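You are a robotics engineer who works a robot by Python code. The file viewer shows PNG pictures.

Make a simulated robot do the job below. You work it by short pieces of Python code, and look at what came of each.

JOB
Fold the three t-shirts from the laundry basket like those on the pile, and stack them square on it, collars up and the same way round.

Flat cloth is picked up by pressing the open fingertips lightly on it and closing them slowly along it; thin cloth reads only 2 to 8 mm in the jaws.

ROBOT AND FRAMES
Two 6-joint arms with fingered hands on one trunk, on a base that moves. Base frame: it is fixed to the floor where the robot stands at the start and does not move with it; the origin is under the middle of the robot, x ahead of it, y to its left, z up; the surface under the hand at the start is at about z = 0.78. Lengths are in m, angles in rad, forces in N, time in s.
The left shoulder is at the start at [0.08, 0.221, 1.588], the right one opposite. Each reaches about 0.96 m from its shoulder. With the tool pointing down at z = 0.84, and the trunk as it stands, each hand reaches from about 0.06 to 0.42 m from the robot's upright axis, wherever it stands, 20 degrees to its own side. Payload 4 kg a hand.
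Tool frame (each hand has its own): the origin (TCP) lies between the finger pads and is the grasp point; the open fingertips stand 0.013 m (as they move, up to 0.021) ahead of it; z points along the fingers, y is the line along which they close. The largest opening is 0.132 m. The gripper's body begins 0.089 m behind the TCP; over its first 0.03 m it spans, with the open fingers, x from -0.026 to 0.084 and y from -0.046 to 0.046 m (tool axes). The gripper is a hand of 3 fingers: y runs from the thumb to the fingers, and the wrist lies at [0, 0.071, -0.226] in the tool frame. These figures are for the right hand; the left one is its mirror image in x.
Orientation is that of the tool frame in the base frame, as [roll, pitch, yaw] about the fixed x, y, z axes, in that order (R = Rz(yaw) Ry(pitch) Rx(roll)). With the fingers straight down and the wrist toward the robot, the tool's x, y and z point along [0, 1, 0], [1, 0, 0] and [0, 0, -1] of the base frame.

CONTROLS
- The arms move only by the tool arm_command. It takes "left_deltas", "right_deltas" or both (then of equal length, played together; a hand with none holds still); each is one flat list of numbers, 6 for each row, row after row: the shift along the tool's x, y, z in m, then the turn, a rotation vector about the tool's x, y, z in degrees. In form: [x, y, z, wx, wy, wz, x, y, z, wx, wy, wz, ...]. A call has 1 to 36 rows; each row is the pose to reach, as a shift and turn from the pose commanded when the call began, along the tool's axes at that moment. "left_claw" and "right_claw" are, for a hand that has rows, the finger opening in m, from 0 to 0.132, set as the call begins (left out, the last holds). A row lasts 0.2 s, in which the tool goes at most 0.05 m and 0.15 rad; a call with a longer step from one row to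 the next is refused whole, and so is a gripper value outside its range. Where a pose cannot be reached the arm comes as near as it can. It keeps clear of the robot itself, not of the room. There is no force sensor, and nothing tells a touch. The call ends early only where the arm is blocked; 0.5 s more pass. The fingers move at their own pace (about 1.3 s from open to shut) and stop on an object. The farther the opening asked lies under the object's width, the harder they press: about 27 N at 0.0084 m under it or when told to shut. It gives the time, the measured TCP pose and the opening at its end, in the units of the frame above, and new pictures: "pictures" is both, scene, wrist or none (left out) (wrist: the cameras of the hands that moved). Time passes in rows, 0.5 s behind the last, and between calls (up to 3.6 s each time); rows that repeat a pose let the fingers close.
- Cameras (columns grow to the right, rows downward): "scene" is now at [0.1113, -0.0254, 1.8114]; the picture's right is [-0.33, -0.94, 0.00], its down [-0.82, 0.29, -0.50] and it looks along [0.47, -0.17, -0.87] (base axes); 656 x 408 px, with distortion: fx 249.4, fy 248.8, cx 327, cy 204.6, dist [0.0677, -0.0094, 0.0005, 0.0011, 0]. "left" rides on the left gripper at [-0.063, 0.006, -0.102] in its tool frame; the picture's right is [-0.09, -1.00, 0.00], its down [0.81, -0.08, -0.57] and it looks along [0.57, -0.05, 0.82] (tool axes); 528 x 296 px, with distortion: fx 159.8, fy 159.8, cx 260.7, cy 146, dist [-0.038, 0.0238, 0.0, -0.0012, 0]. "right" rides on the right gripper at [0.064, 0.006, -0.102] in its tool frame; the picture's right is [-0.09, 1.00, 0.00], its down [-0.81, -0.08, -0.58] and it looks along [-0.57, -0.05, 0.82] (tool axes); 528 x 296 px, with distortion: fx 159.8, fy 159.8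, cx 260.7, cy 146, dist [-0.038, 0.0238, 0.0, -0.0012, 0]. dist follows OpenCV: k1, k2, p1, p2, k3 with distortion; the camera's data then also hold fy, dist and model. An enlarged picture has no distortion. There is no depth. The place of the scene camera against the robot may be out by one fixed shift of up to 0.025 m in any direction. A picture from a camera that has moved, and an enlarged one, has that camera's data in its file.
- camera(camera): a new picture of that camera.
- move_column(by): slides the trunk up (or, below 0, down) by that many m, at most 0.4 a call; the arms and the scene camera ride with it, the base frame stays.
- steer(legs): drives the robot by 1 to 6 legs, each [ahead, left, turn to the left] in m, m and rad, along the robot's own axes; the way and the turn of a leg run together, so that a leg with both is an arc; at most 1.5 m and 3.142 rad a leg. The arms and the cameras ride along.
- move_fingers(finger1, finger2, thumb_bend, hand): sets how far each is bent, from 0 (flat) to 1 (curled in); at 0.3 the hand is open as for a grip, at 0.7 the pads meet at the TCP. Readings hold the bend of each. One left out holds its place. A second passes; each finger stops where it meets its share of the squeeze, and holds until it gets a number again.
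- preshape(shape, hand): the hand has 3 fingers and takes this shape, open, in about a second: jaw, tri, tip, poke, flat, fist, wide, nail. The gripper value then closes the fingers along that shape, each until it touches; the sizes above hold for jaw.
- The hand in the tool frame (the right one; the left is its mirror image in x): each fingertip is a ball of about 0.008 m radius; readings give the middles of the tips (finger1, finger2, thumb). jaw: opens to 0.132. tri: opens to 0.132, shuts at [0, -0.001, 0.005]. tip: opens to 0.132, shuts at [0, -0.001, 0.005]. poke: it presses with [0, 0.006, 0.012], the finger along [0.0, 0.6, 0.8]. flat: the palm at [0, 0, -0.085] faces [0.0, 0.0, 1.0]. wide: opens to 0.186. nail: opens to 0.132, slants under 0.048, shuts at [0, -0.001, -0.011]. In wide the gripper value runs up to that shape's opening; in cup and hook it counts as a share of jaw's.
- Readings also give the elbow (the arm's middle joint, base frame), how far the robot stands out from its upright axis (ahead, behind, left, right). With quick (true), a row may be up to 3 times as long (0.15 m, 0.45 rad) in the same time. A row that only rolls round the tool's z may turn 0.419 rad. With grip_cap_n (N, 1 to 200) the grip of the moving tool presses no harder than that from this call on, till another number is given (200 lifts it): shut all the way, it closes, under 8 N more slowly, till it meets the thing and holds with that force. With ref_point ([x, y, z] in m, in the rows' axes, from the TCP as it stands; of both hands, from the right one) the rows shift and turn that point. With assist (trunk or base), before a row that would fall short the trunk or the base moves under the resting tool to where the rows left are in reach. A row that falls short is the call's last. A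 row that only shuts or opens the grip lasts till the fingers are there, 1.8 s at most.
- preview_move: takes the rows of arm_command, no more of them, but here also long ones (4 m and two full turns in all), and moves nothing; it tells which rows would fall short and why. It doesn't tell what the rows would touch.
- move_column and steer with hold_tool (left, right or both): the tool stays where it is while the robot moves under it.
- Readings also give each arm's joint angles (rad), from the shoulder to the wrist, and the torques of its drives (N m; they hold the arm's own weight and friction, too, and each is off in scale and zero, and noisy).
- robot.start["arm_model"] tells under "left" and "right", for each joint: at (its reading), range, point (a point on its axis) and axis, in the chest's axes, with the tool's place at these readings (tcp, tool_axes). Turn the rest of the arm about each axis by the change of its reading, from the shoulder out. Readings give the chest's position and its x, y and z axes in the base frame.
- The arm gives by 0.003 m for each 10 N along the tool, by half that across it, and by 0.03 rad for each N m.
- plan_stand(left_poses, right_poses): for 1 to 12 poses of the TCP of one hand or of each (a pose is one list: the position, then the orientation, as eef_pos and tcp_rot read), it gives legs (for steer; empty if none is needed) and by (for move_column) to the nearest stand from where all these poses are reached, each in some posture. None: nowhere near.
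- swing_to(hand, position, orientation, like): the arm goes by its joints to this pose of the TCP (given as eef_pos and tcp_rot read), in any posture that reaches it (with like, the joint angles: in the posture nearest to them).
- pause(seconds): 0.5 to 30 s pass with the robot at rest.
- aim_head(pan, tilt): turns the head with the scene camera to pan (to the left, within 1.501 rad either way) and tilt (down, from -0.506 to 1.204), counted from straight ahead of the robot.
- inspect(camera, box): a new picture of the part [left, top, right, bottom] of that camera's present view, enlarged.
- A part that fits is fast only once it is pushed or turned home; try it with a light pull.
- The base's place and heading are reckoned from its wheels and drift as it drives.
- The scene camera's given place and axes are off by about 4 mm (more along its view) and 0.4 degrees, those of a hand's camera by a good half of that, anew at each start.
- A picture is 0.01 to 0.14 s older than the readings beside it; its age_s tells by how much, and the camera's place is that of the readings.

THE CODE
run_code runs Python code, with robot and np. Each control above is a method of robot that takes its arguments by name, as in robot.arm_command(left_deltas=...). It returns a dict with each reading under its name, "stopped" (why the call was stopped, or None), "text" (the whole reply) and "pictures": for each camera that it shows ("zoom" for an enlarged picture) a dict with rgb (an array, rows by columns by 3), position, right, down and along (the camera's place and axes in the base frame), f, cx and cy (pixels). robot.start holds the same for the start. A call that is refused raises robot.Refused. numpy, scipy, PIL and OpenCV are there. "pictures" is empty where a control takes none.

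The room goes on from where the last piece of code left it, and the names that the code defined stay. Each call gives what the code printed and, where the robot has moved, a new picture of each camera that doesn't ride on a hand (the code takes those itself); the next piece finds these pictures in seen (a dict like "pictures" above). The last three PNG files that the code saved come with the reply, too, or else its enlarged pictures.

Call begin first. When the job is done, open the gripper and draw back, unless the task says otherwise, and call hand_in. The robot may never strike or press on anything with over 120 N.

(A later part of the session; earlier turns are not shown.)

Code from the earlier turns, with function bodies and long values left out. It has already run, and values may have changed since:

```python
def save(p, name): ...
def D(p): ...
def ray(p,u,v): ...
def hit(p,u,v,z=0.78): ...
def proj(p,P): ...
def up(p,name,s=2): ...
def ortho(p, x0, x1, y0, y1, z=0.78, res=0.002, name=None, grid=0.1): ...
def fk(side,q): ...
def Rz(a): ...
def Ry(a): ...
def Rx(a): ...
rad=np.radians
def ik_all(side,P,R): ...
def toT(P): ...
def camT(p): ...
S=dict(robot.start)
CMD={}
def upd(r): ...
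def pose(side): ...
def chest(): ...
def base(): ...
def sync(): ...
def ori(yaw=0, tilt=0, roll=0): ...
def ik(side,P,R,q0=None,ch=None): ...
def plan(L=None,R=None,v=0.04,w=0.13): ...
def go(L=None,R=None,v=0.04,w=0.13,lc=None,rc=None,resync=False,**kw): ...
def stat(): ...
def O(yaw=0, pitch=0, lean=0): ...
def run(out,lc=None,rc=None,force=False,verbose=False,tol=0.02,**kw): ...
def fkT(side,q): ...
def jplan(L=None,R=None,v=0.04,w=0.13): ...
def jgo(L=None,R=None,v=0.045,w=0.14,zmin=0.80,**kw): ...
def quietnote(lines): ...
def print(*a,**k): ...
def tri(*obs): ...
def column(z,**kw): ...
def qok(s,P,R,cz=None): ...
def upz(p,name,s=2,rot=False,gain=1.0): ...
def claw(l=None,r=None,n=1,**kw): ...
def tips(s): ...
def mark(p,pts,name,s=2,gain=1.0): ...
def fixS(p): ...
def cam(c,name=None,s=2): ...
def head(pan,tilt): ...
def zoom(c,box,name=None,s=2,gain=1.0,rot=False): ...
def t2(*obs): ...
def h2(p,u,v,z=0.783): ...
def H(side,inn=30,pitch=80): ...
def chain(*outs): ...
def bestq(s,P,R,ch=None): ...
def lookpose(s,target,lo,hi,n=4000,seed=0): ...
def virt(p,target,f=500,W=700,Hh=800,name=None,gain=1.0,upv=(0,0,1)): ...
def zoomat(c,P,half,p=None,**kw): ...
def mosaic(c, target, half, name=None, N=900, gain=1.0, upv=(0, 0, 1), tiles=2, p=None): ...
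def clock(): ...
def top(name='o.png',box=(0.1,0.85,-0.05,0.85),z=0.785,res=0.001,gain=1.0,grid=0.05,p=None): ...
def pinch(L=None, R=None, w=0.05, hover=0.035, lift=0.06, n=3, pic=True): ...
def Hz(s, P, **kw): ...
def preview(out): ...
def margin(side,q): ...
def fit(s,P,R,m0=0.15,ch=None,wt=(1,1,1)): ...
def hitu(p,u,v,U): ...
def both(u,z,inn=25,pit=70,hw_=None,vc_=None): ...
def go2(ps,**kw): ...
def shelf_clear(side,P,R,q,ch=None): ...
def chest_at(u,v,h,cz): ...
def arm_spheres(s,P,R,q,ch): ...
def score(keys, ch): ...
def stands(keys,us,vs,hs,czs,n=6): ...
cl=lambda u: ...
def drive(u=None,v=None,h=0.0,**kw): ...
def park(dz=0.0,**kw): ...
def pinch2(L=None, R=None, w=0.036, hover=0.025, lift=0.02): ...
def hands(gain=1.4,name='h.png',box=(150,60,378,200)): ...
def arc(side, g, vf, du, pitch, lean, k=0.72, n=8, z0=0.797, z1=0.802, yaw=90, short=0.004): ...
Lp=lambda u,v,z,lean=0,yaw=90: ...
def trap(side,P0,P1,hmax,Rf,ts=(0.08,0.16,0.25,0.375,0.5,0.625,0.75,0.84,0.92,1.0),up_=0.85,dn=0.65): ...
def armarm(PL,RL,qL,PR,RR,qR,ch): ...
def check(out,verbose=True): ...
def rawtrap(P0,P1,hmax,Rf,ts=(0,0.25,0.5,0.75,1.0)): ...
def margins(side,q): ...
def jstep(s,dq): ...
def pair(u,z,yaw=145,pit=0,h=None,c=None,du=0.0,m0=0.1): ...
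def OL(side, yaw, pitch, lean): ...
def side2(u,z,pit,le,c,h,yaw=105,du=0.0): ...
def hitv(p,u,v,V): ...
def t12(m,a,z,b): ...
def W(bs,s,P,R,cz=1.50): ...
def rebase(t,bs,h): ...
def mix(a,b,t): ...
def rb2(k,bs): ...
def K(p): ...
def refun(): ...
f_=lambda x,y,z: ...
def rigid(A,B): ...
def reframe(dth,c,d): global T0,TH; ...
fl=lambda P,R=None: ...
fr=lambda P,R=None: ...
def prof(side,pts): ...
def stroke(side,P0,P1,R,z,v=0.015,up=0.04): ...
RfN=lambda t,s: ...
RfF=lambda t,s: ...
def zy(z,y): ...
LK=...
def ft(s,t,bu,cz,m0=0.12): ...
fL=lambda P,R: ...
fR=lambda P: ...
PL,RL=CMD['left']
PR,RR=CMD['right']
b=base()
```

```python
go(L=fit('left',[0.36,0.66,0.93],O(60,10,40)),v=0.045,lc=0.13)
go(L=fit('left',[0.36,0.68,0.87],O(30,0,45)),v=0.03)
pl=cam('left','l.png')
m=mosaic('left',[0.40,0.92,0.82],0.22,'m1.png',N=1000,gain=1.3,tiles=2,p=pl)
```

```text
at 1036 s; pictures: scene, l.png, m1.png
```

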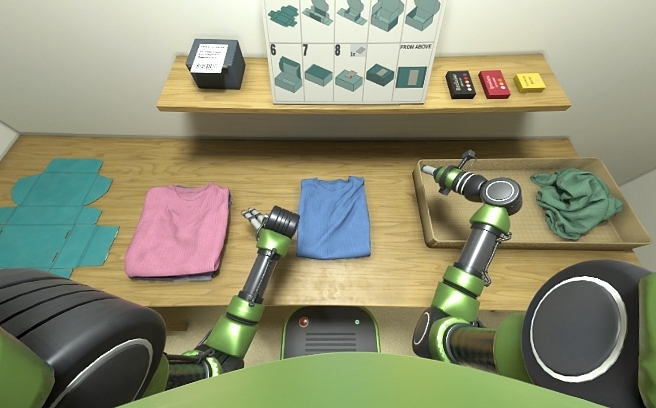

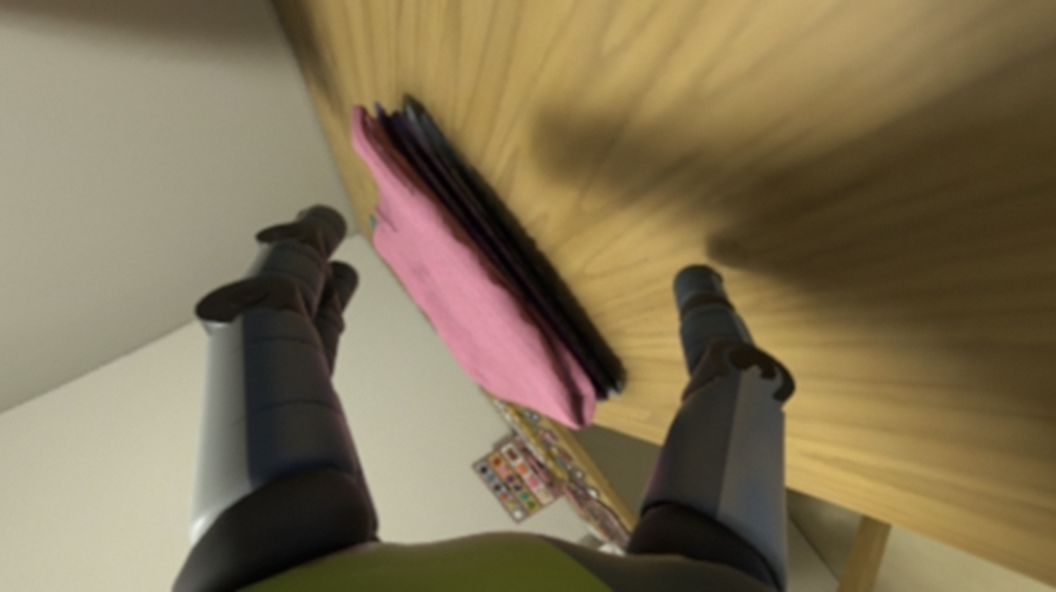

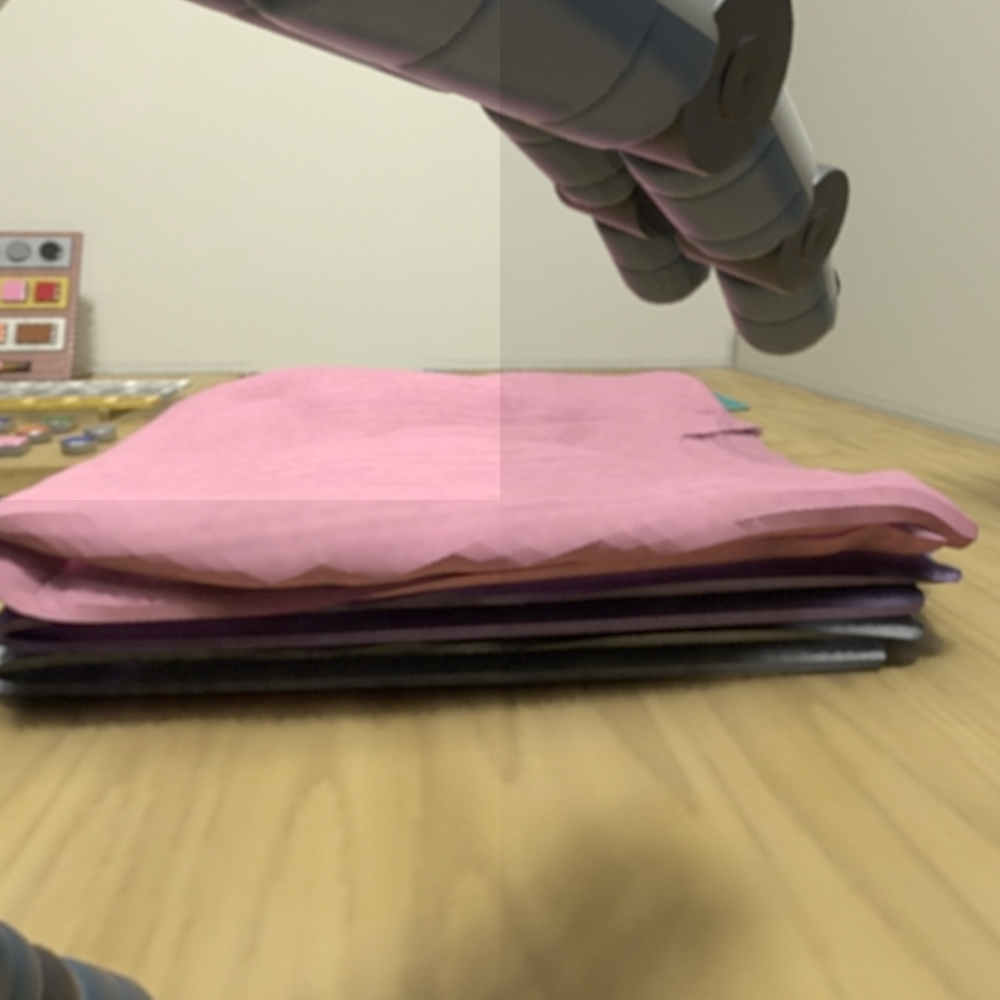

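```python
go(L=fit('left',[0.42,0.68,0.96],O(90,25,10)),v=0.045,lc=0.056)
drive(-0.09,0.42,0.0); column(1.40)
zt=top(gain=1.0,box=(0.25,0.68,0.22,0.62),res=0.0005,z=0.797); print(base())
```

```text
[-0.08816379  0.41920077 -0.00198622]
at 1042 s; pictures: scene, o.png
```

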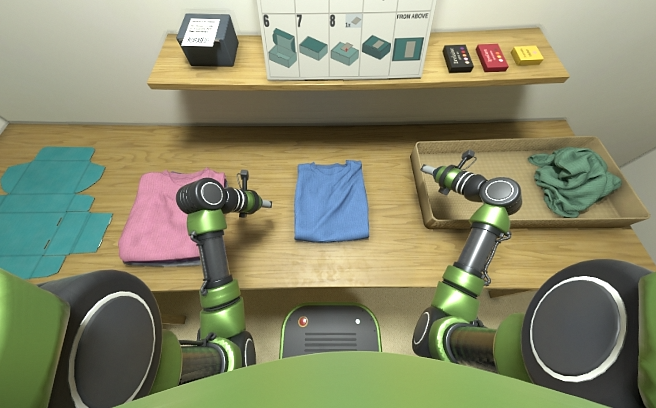

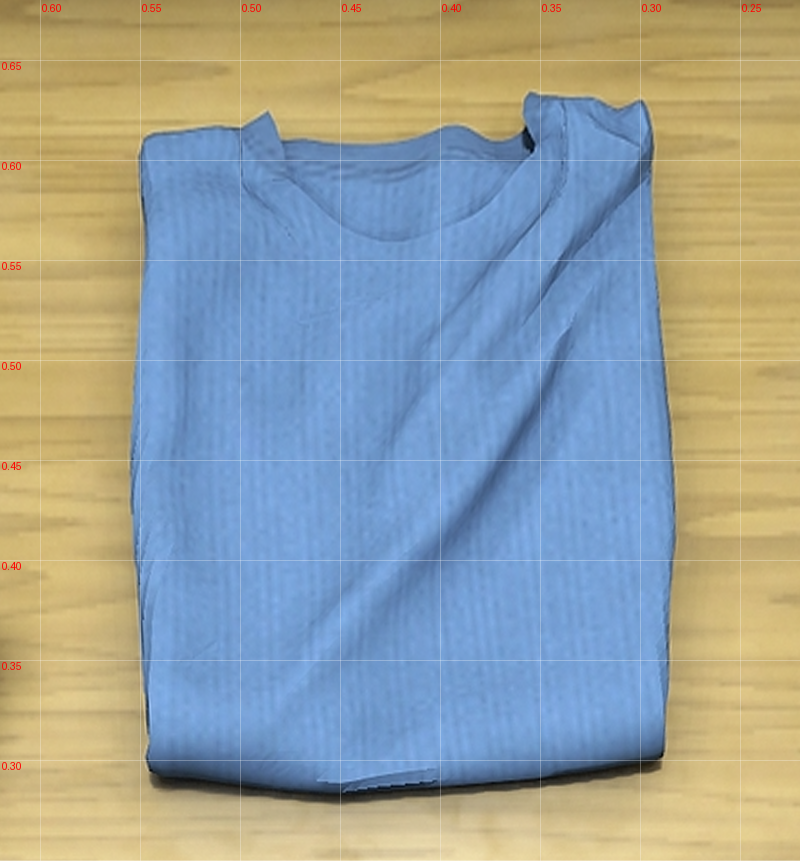

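```python
gL=(0.560,0.513); gR=(0.565,0.327)
go(L=([0.54,0.56,0.87],O(100,12)),R=([0.54,0.28,0.87],O(-100,12)),lc=0.056,rc=0.056,v=0.045)
pinch2(L=([*gL,0.797],O(95,3,-6),(0,1)),R=([*gR,0.797],O(-95,3,6),(0,-1)),w=0.056,hover=0.03,lift=0)
go(L=([0.555,0.520,0.84],OL('left',98,12,15)),R=([0.559,0.320,0.84],OL('right',98,12,15)),v=0.012,verbose=True)
hands(1.2); z1=zoom('scene',[270,130,400,250],'z1.png'); print(S['left_width'],S['right_width'],S['left_bend'],S['right_bend'])
```

```text
left down [-0.0021  0.0027  0.0009] 0.0555
right down [-0.0016  0.0018  0.0022] 0.0562
left shut 0.0116 [0.67, 0.65, 0.65]
right shut 0.0115 [0.67, 0.66, 0.66]
  left: n=4 margin 0.63 (j5, row 3) shelf 0.077 (row 0) jump 0.08 
  right: n=4 margin 0.63 (j5, row 3) shelf 0.073 (row 0) jump 0.08 
  arm-arm 0.121 row 0 
0.0045 0.0034 [0.73, 0.73, 0.64] [0.73, 0.72, 0.64]
at 1051 s; pictures: scene, h.png, z1.png
```

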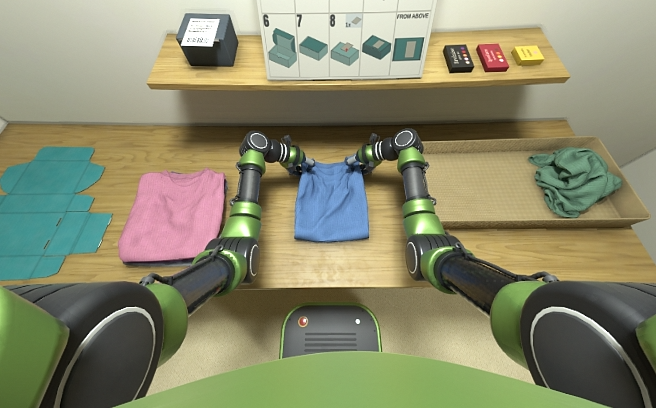

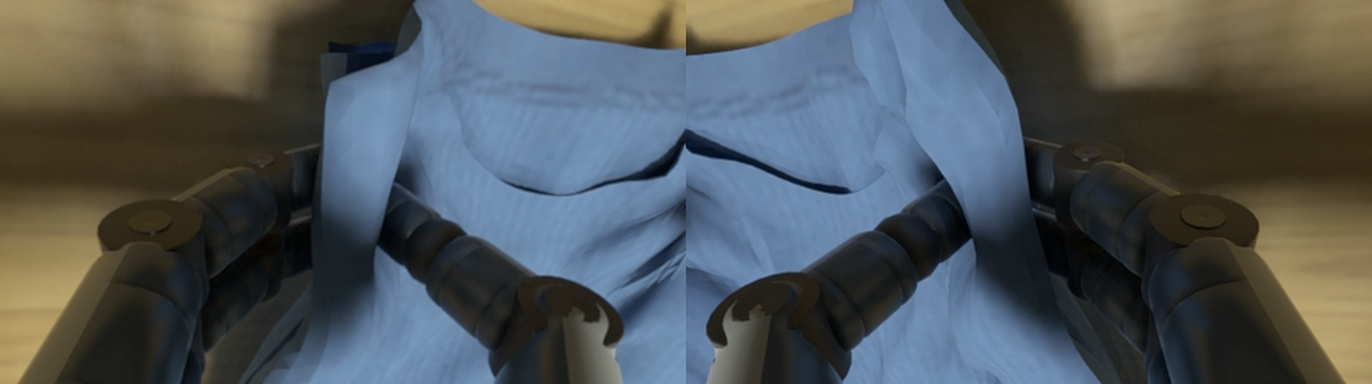

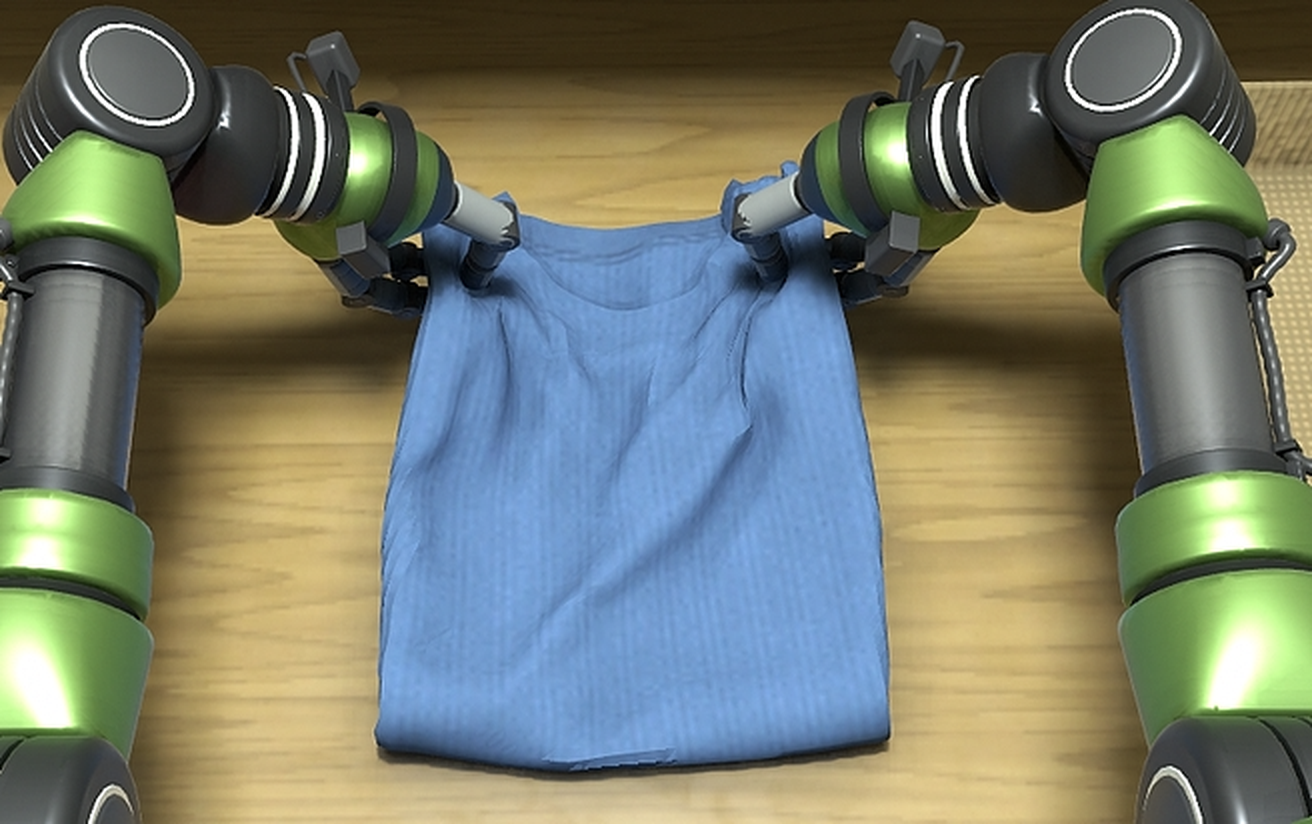

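```python
hw=0.103; vc=0.420
go2([side2(0.52,0.92,22,18,vc,hw,du=-0.001)],v=0.02,verbose=True)
cam('left','l.png'); cam('right','r.png'); z1=zoom('scene',[260,120,400,260],'z1.png'); print(S['left_width'],S['right_width'])
```

```text
left: n=5 margin 0.62 (j5, row 1) shelf 0.091 (row 4) jump 0.10 
  right: n=5 margin 0.62 (j5, row 1) shelf 0.089 (row 4) jump 0.10 
  arm-arm 0.143 row 0 
0.0045 0.0034
at 1053 s; pictures: scene, l.png, r.png, z1.png
```

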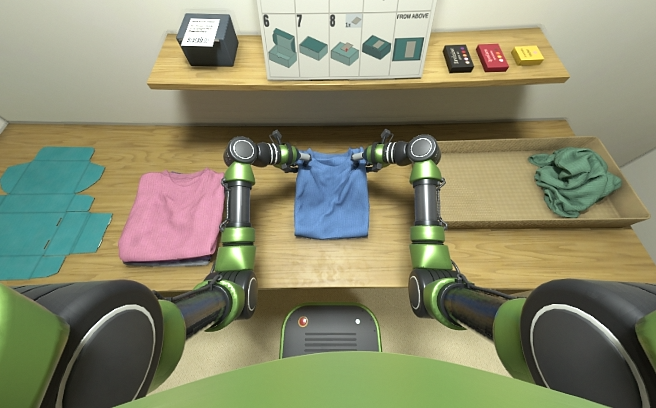

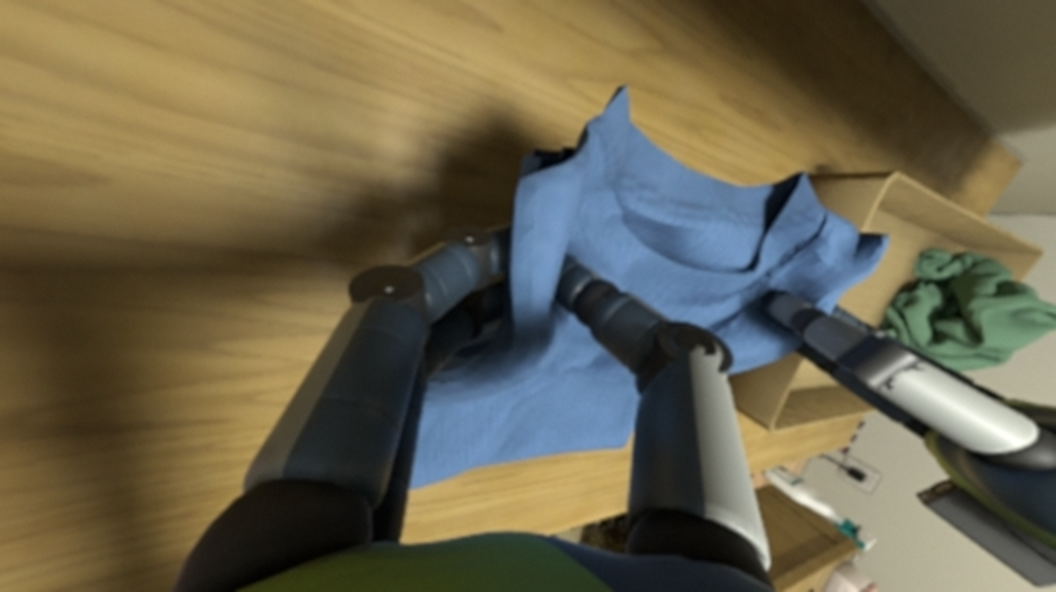

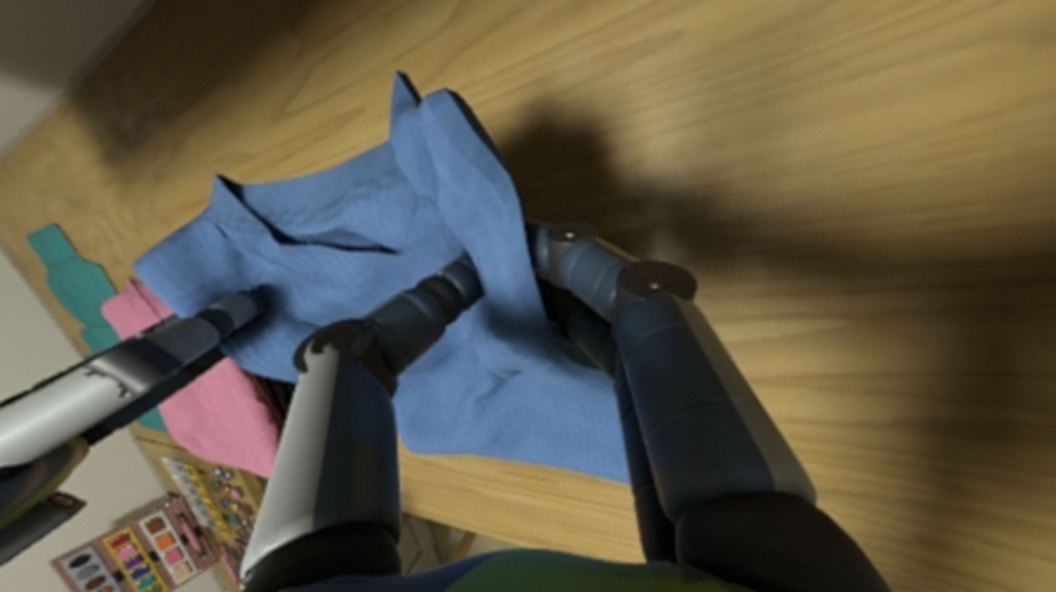

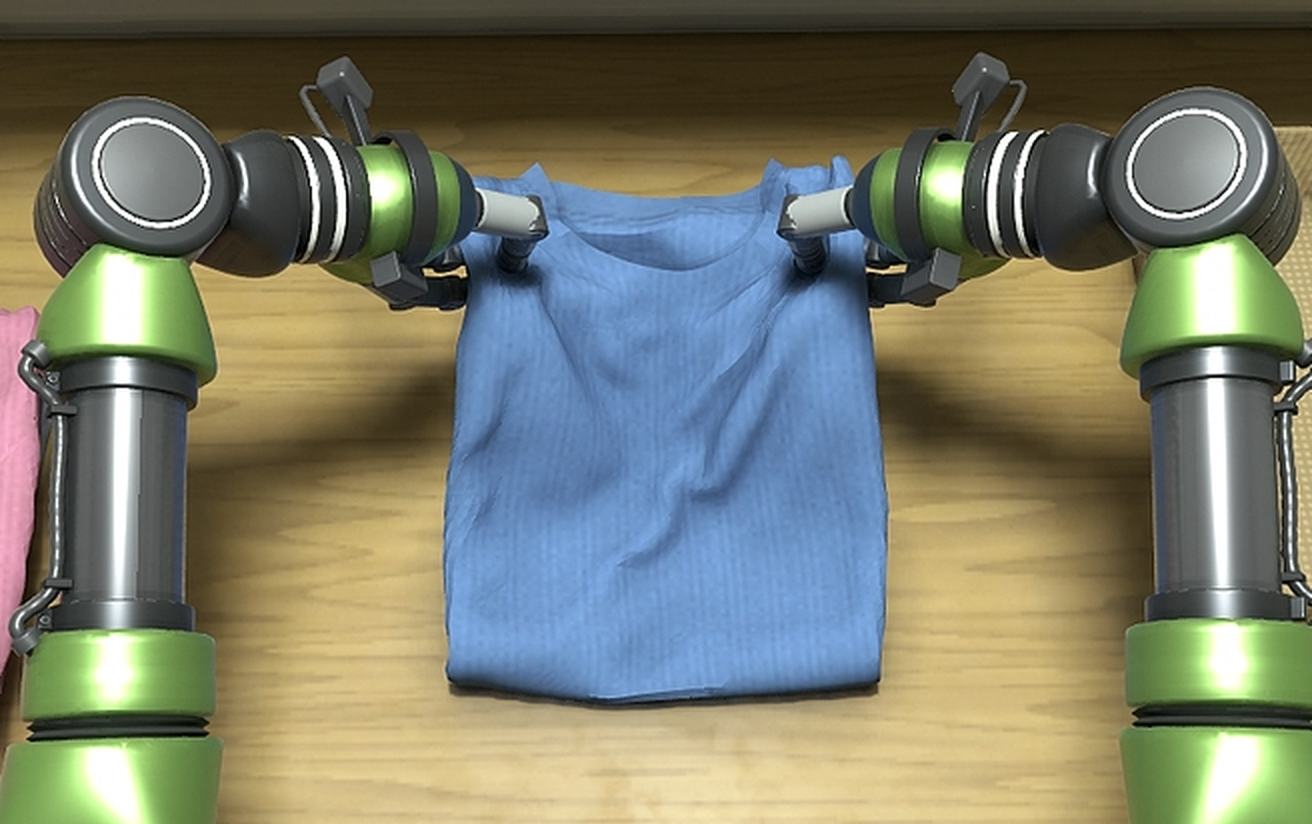

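```python
hw=0.106
go2([side2(0.44,1.03,32,14,vc,hw),side2(0.40,1.185,40,10,vc,hw)],v=0.025,verbose=True)
z1=zoom('scene',[250,110,410,270],'z1.png'); print(S['left_width'],S['right_width'])
drive(-0.24,0.85,0); stat()
zt=top(gain=1.0,box=(0.12,0.68,0.72,1.20),z=0.83,res=0.0006)
```

```text
left: n=13 margin 0.09 (j3, row 12) shelf 0.093 (row 0) jump 0.10 
  right: n=13 margin 0.09 (j3, row 12) shelf 0.091 (row 0) jump 0.10 
  arm-arm 0.151 row 0 
0.0045 0.0034
left [0.2473 0.9495 1.1853] err [0. 0. 0.] ang 0.0 w 0.0045 q [ 0.06  0.28  0.    2.49  1.08 -1.87  2.26]
right [0.2438 0.7334 1.1863] err [0. 0. 0.] ang 0.0 w 0.0034 q [ 0.06  0.28  0.    2.49  1.09 -1.87  2.25]
base [-0.242  0.845 -0.006] chest z 1.3985 t 1059.9
at 1061 s; pictures: scene, z1.png, o.png
```

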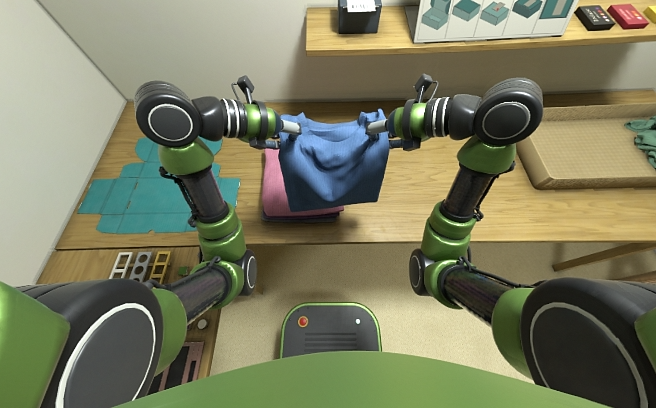

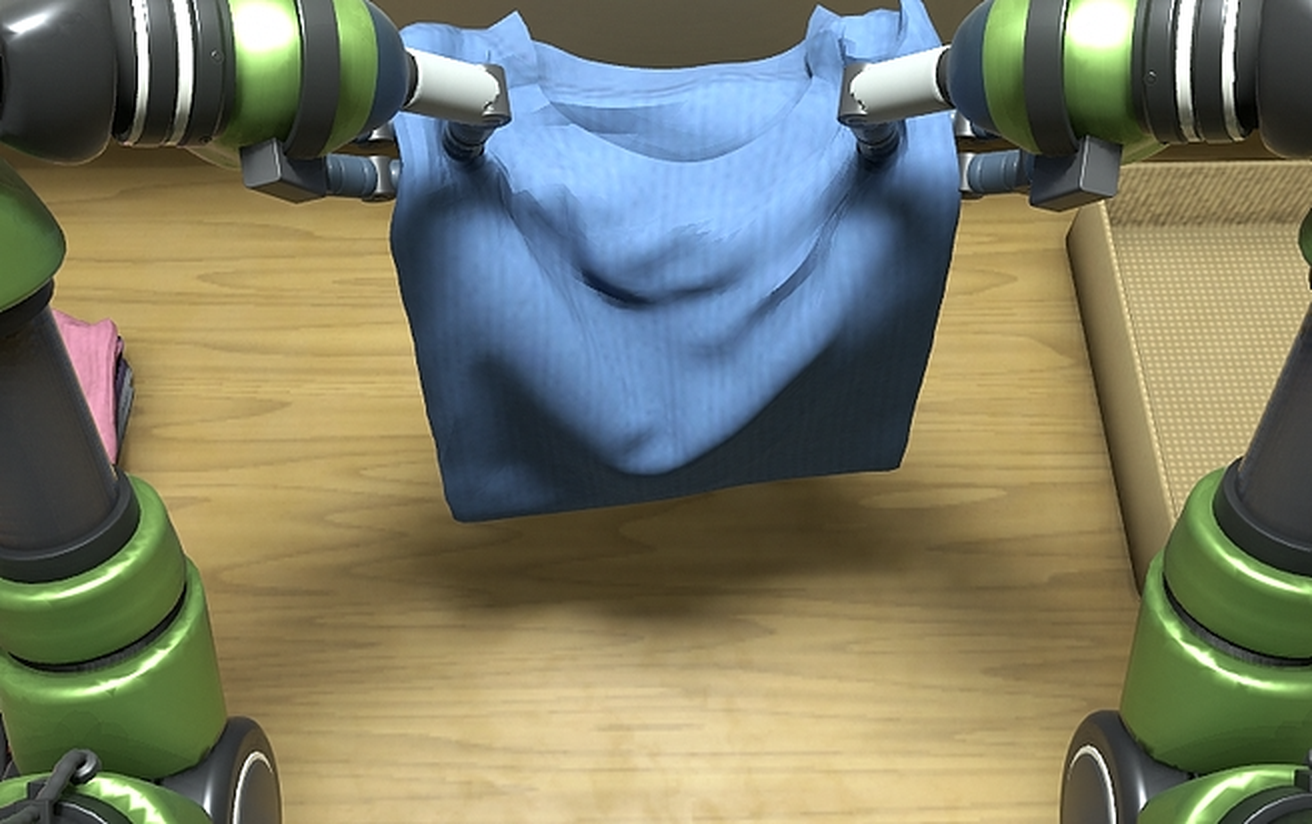

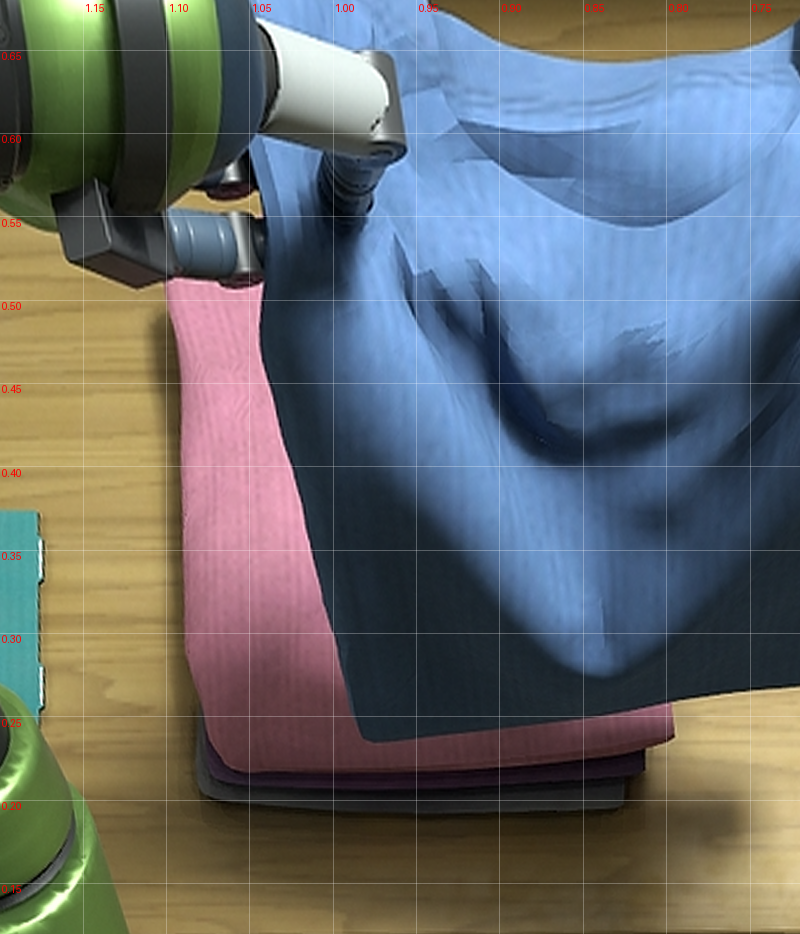

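```python
hw=0.112
go2([side2(0.262,1.165,38,10,0.95,hw,du=0.006)],v=0.02,verbose=True)
upd(robot.pause(seconds=1.0))
z1=zoom('scene',[225,130,375,250],'z1.png',gain=1.4); cam('left','l.png'); cam('right','r.png'); print(S['left_width'],S['right_width'])
```

```text
left: n=6 margin 0.08 (j3, row 1) shelf 0.351 (row 0) jump 0.05 
  right: n=6 margin 0.07 (j3, row 2) shelf 0.352 (row 0) jump 0.09 
  arm-arm 0.158 row 5 
0.0045 0.0034
at 1064 s; pictures: scene, z1.png, l.png, r.png
```

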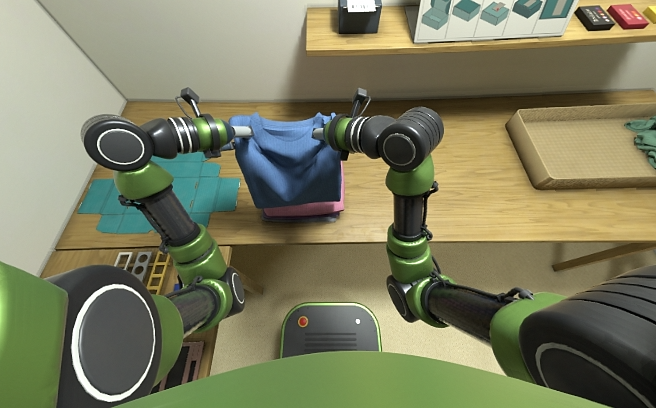

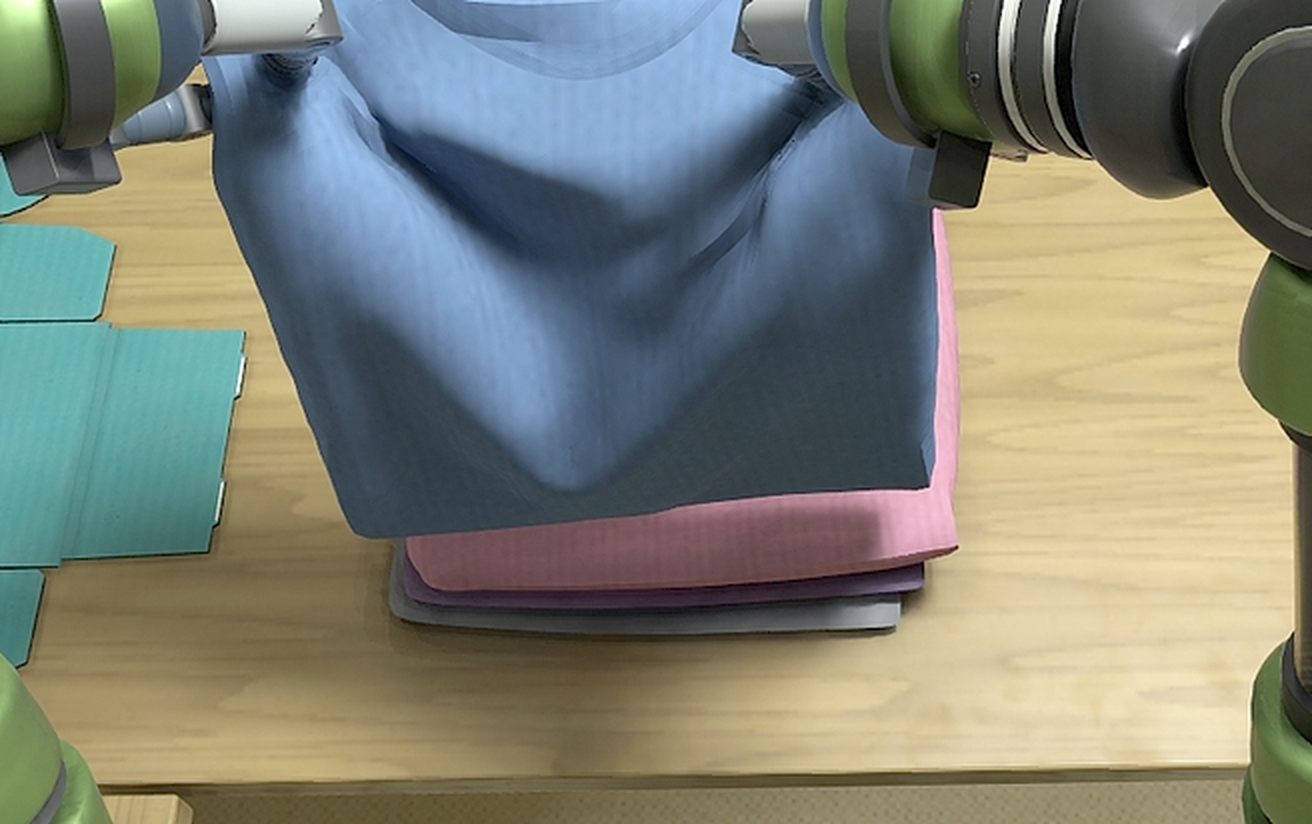

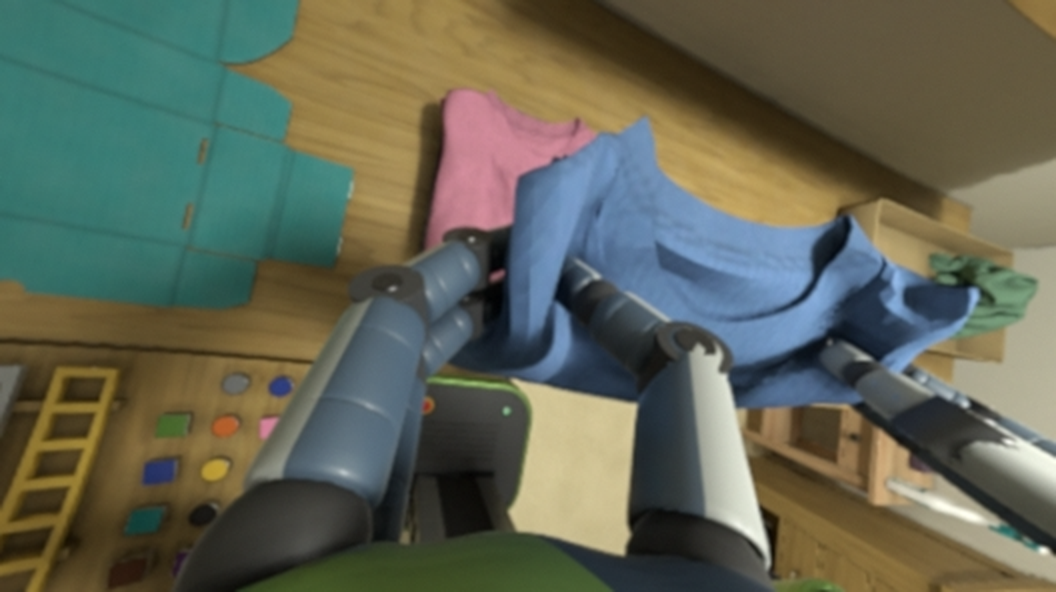

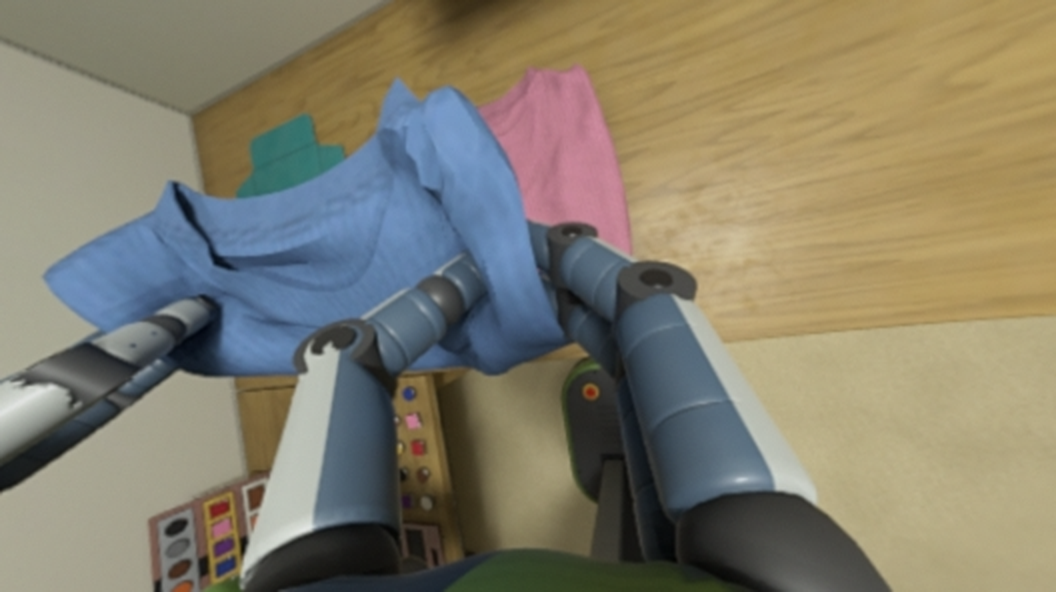

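```python
h2_=lambda x,y,z:hit(z1,x/2,y/2,z).round(3)
for z in (0.885,0.90): print('blue',h2_(357,537,z),h2_(928,487,z),h2_(570,490,z+0.07))
print('grey',h2_(395,620,0.785),h2_(897,628,0.785)); print('purple',h2_(412,603,0.80),h2_(922,588,0.80)); print('pink',h2_(425,585,0.822),h2_(956,548,0.83))
```

```text
blue [0.22  1.085 0.885] [0.244 0.813 0.885] [0.207 0.973 0.955]
blue [0.213 1.08  0.9  ] [0.236 0.814 0.9  ] [0.2   0.971 0.97 ]
grey [0.22  1.09  0.785] [0.213 0.825 0.785]
purple [0.223 1.078 0.8  ] [0.229 0.812 0.8  ]
pink [0.224 1.066 0.822] [0.238 0.796 0.83 ]
at 1064 s; pictures: none, as the robot has not moved
```

```python
go2([side2(0.268,1.155,37,10,0.952,hw,du=0.012),side2(0.266,1.112,34,10,0.952,hw,du=0.011)],v=0.015,verbose=True)
z1=zoom('scene',[225,130,375,250],'z1.png',gain=1.4)
go2([side2(0.335,1.058,30,12,0.952,hw,du=0.005),side2(0.42,0.975,28,16,0.953,hw,du=0.0),side2(0.472,0.908,25,22,0.954,hw,du=-0.003),side2(0.492,0.878,22,28,0.955,hw-0.001,du=-0.003)],v=0.022,verbose=True)
zt=top(gain=1.0,box=(0.15,0.68,0.72,1.18),z=0.85,res=0.0006); stat()
```

```text
left: n=5 margin 0.13 (j3, row 0) shelf 0.332 (row 4) jump 0.03 
  right: n=5 margin 0.10 (j3, row 0) shelf 0.332 (row 4) jump 0.03 
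  arm-arm 0.159 row 0 
  left: n=17 margin 0.25 (j5, row 0) shelf 0.129 (row 11) jump 0.25 
  right: n=17 margin 0.22 (j3, row 0) shelf 0.095 (row 16) jump 0.21 
  arm-arm 0.159 row 0 
left [0.4896 1.0675 0.8798] err [0.0006 0.0015 0.0018] ang 0.002 w 0.0043 q [ 0.29  0.65  0.    0.75  1.28 -1.49  1.15]
right [0.4938 0.846  0.8778] err [-0.0012  0.002  -0.0002] ang 0.006 w 0.0032 q [-0.1   0.6   0.    0.84  1.3  -1.14  1.29]
base [-0.242  0.845 -0.006] chest z 1.3994 t 1070.4
at 1071 s; pictures: scene, z1.png, o.png
```

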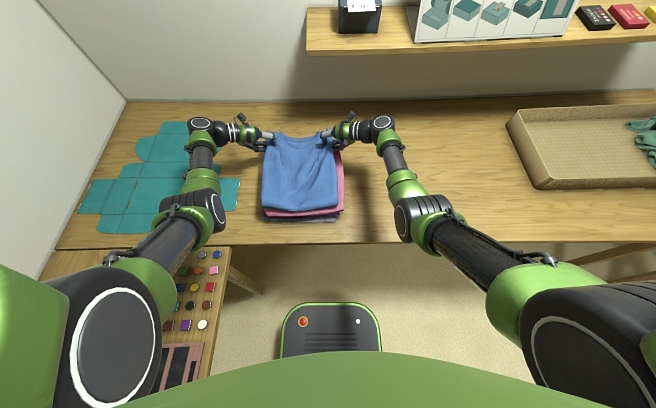

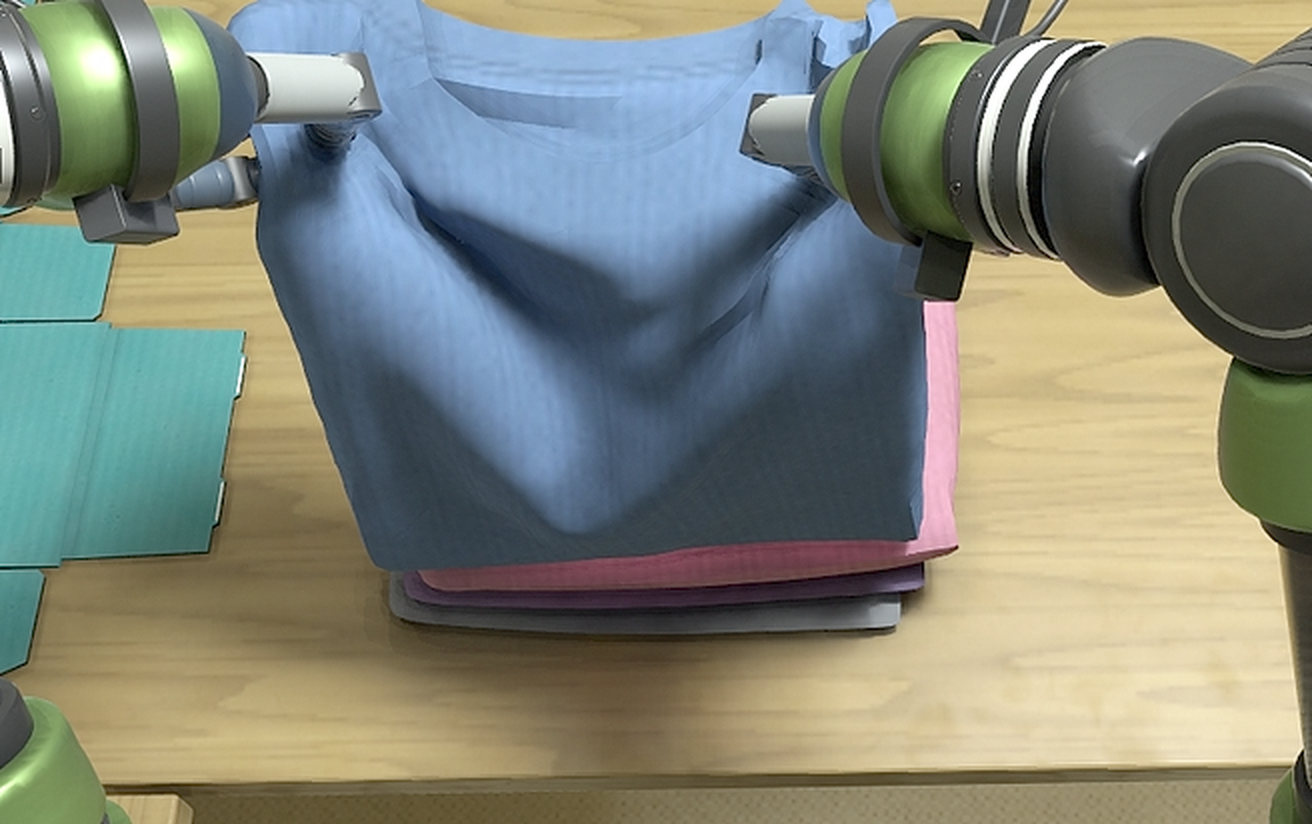

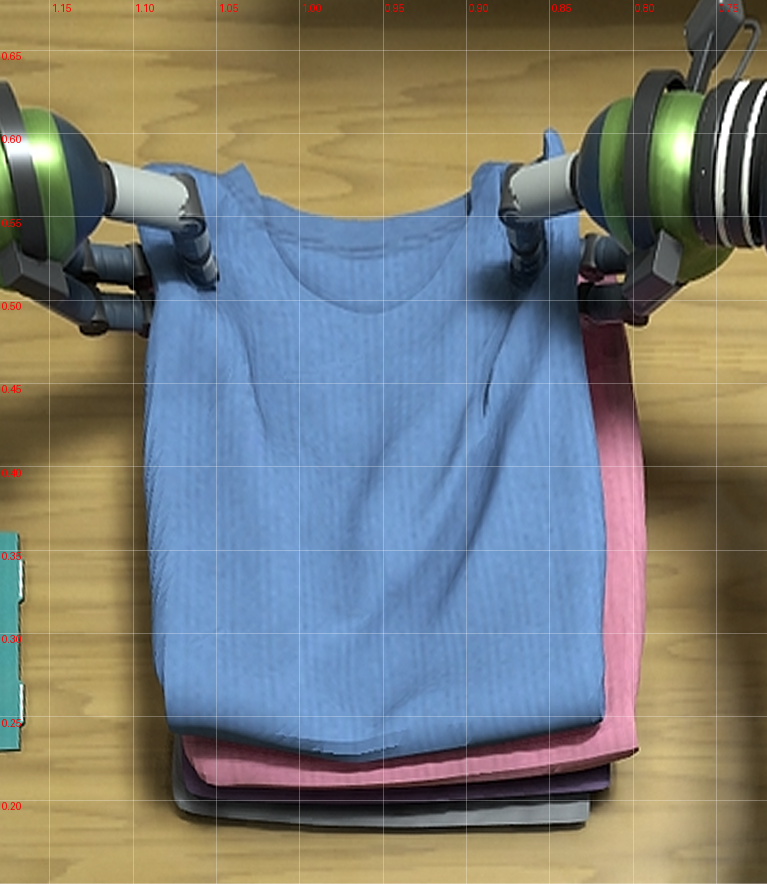

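```python
go2([side2(0.494,0.865,22,32,0.953,hw-0.002,du=-0.002)],v=0.01)
claw(0.04,0.04,n=3)
go2([side2(0.494,0.870,24,32,0.953,hw+0.05),side2(0.47,0.94,30,25,0.953,hw+0.11),side2(0.36,1.01,40,10,0.92,0.30)],v=[0.015,0.03,0.048],verbose=True)
PILEZ=0.89
drive(-0.10,0.85,0); p=head(0,1.1)
zt=top(gain=1.0,box=(0.15,0.68,0.72,1.18),z=0.85,res=0.0006); z1=zoom('scene',[240,150,360,270],'z1.png')
```

```text
left: n=12 margin 0.29 (j5, row 11) shelf 0.160 (row 0) jump 0.26 
  right: n=12 margin 0.52 (j5, row 11) shelf 0.135 (row 6) jump 0.21 
  arm-arm 0.208 row 0
at 1081 s; pictures: scene, o.png, z1.png
```

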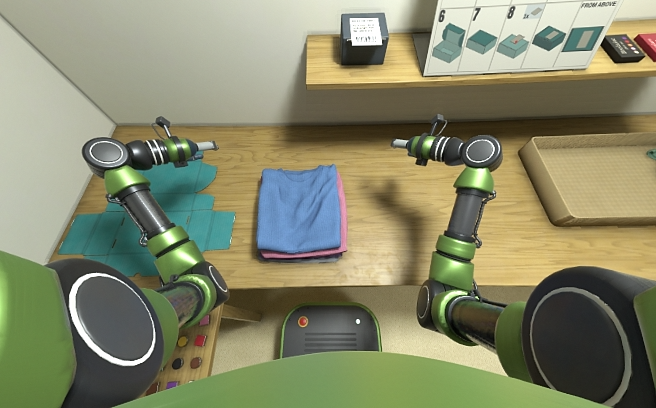

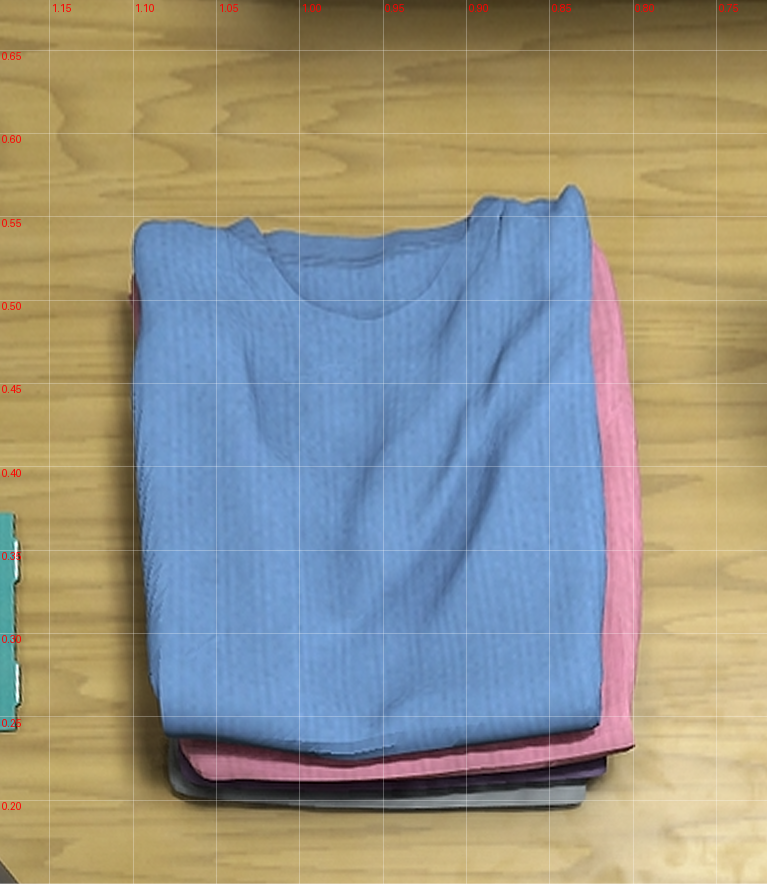

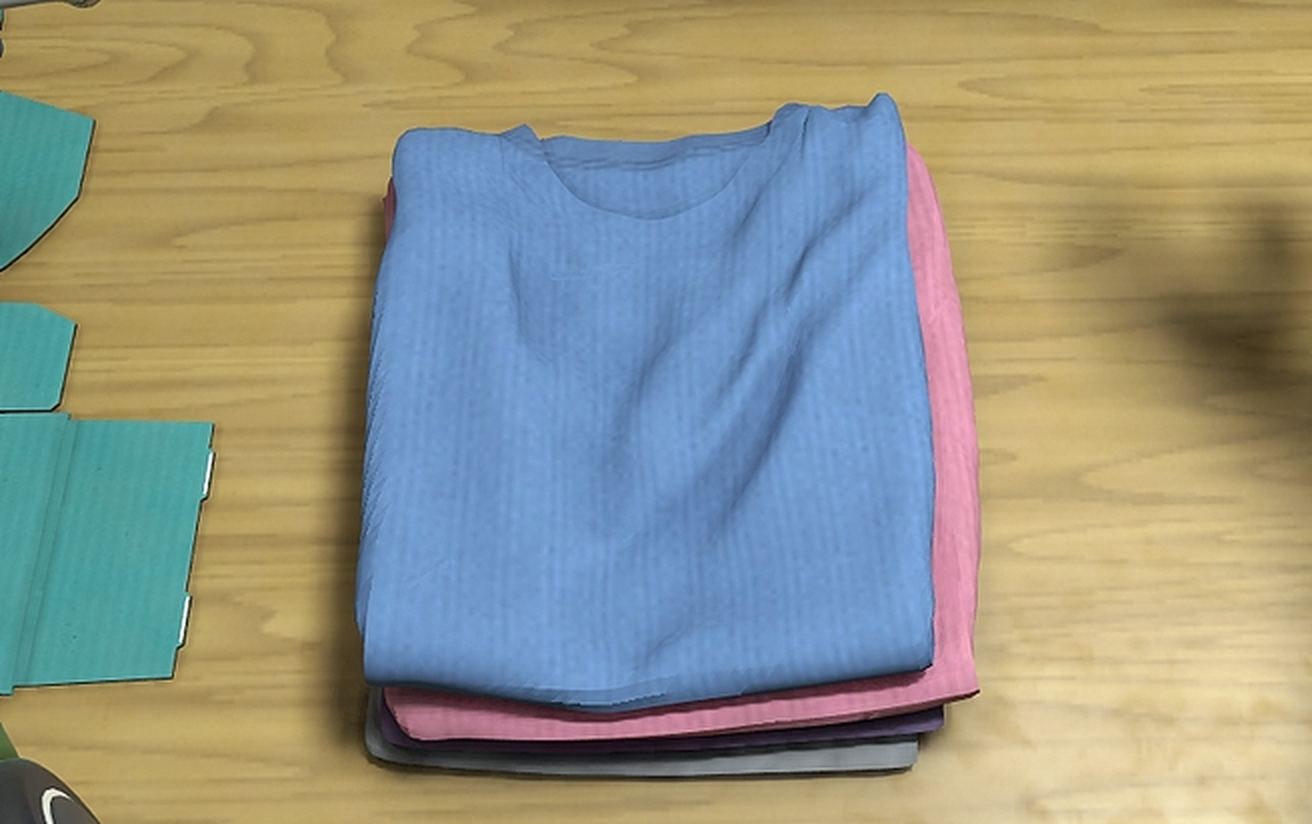

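```python
jgo(R=fit('right',[0.42,0.64,0.92],O(-140,10,25)),rc=0.13)
go(R=fit('right',[0.46,0.64,0.87],O(-150,0,38)),v=0.02)
m=mosaic('right',[0.39,0.83,0.83],0.21,'m1.png',N=1100,gain=1.3,tiles=2)
for nm,uv,V in (('x',(550,550),0.82),): print(hitv(m,*uv,V))
```

```text
[0.393 0.82  0.833]
at 1085 s; pictures: scene, m1.png
```

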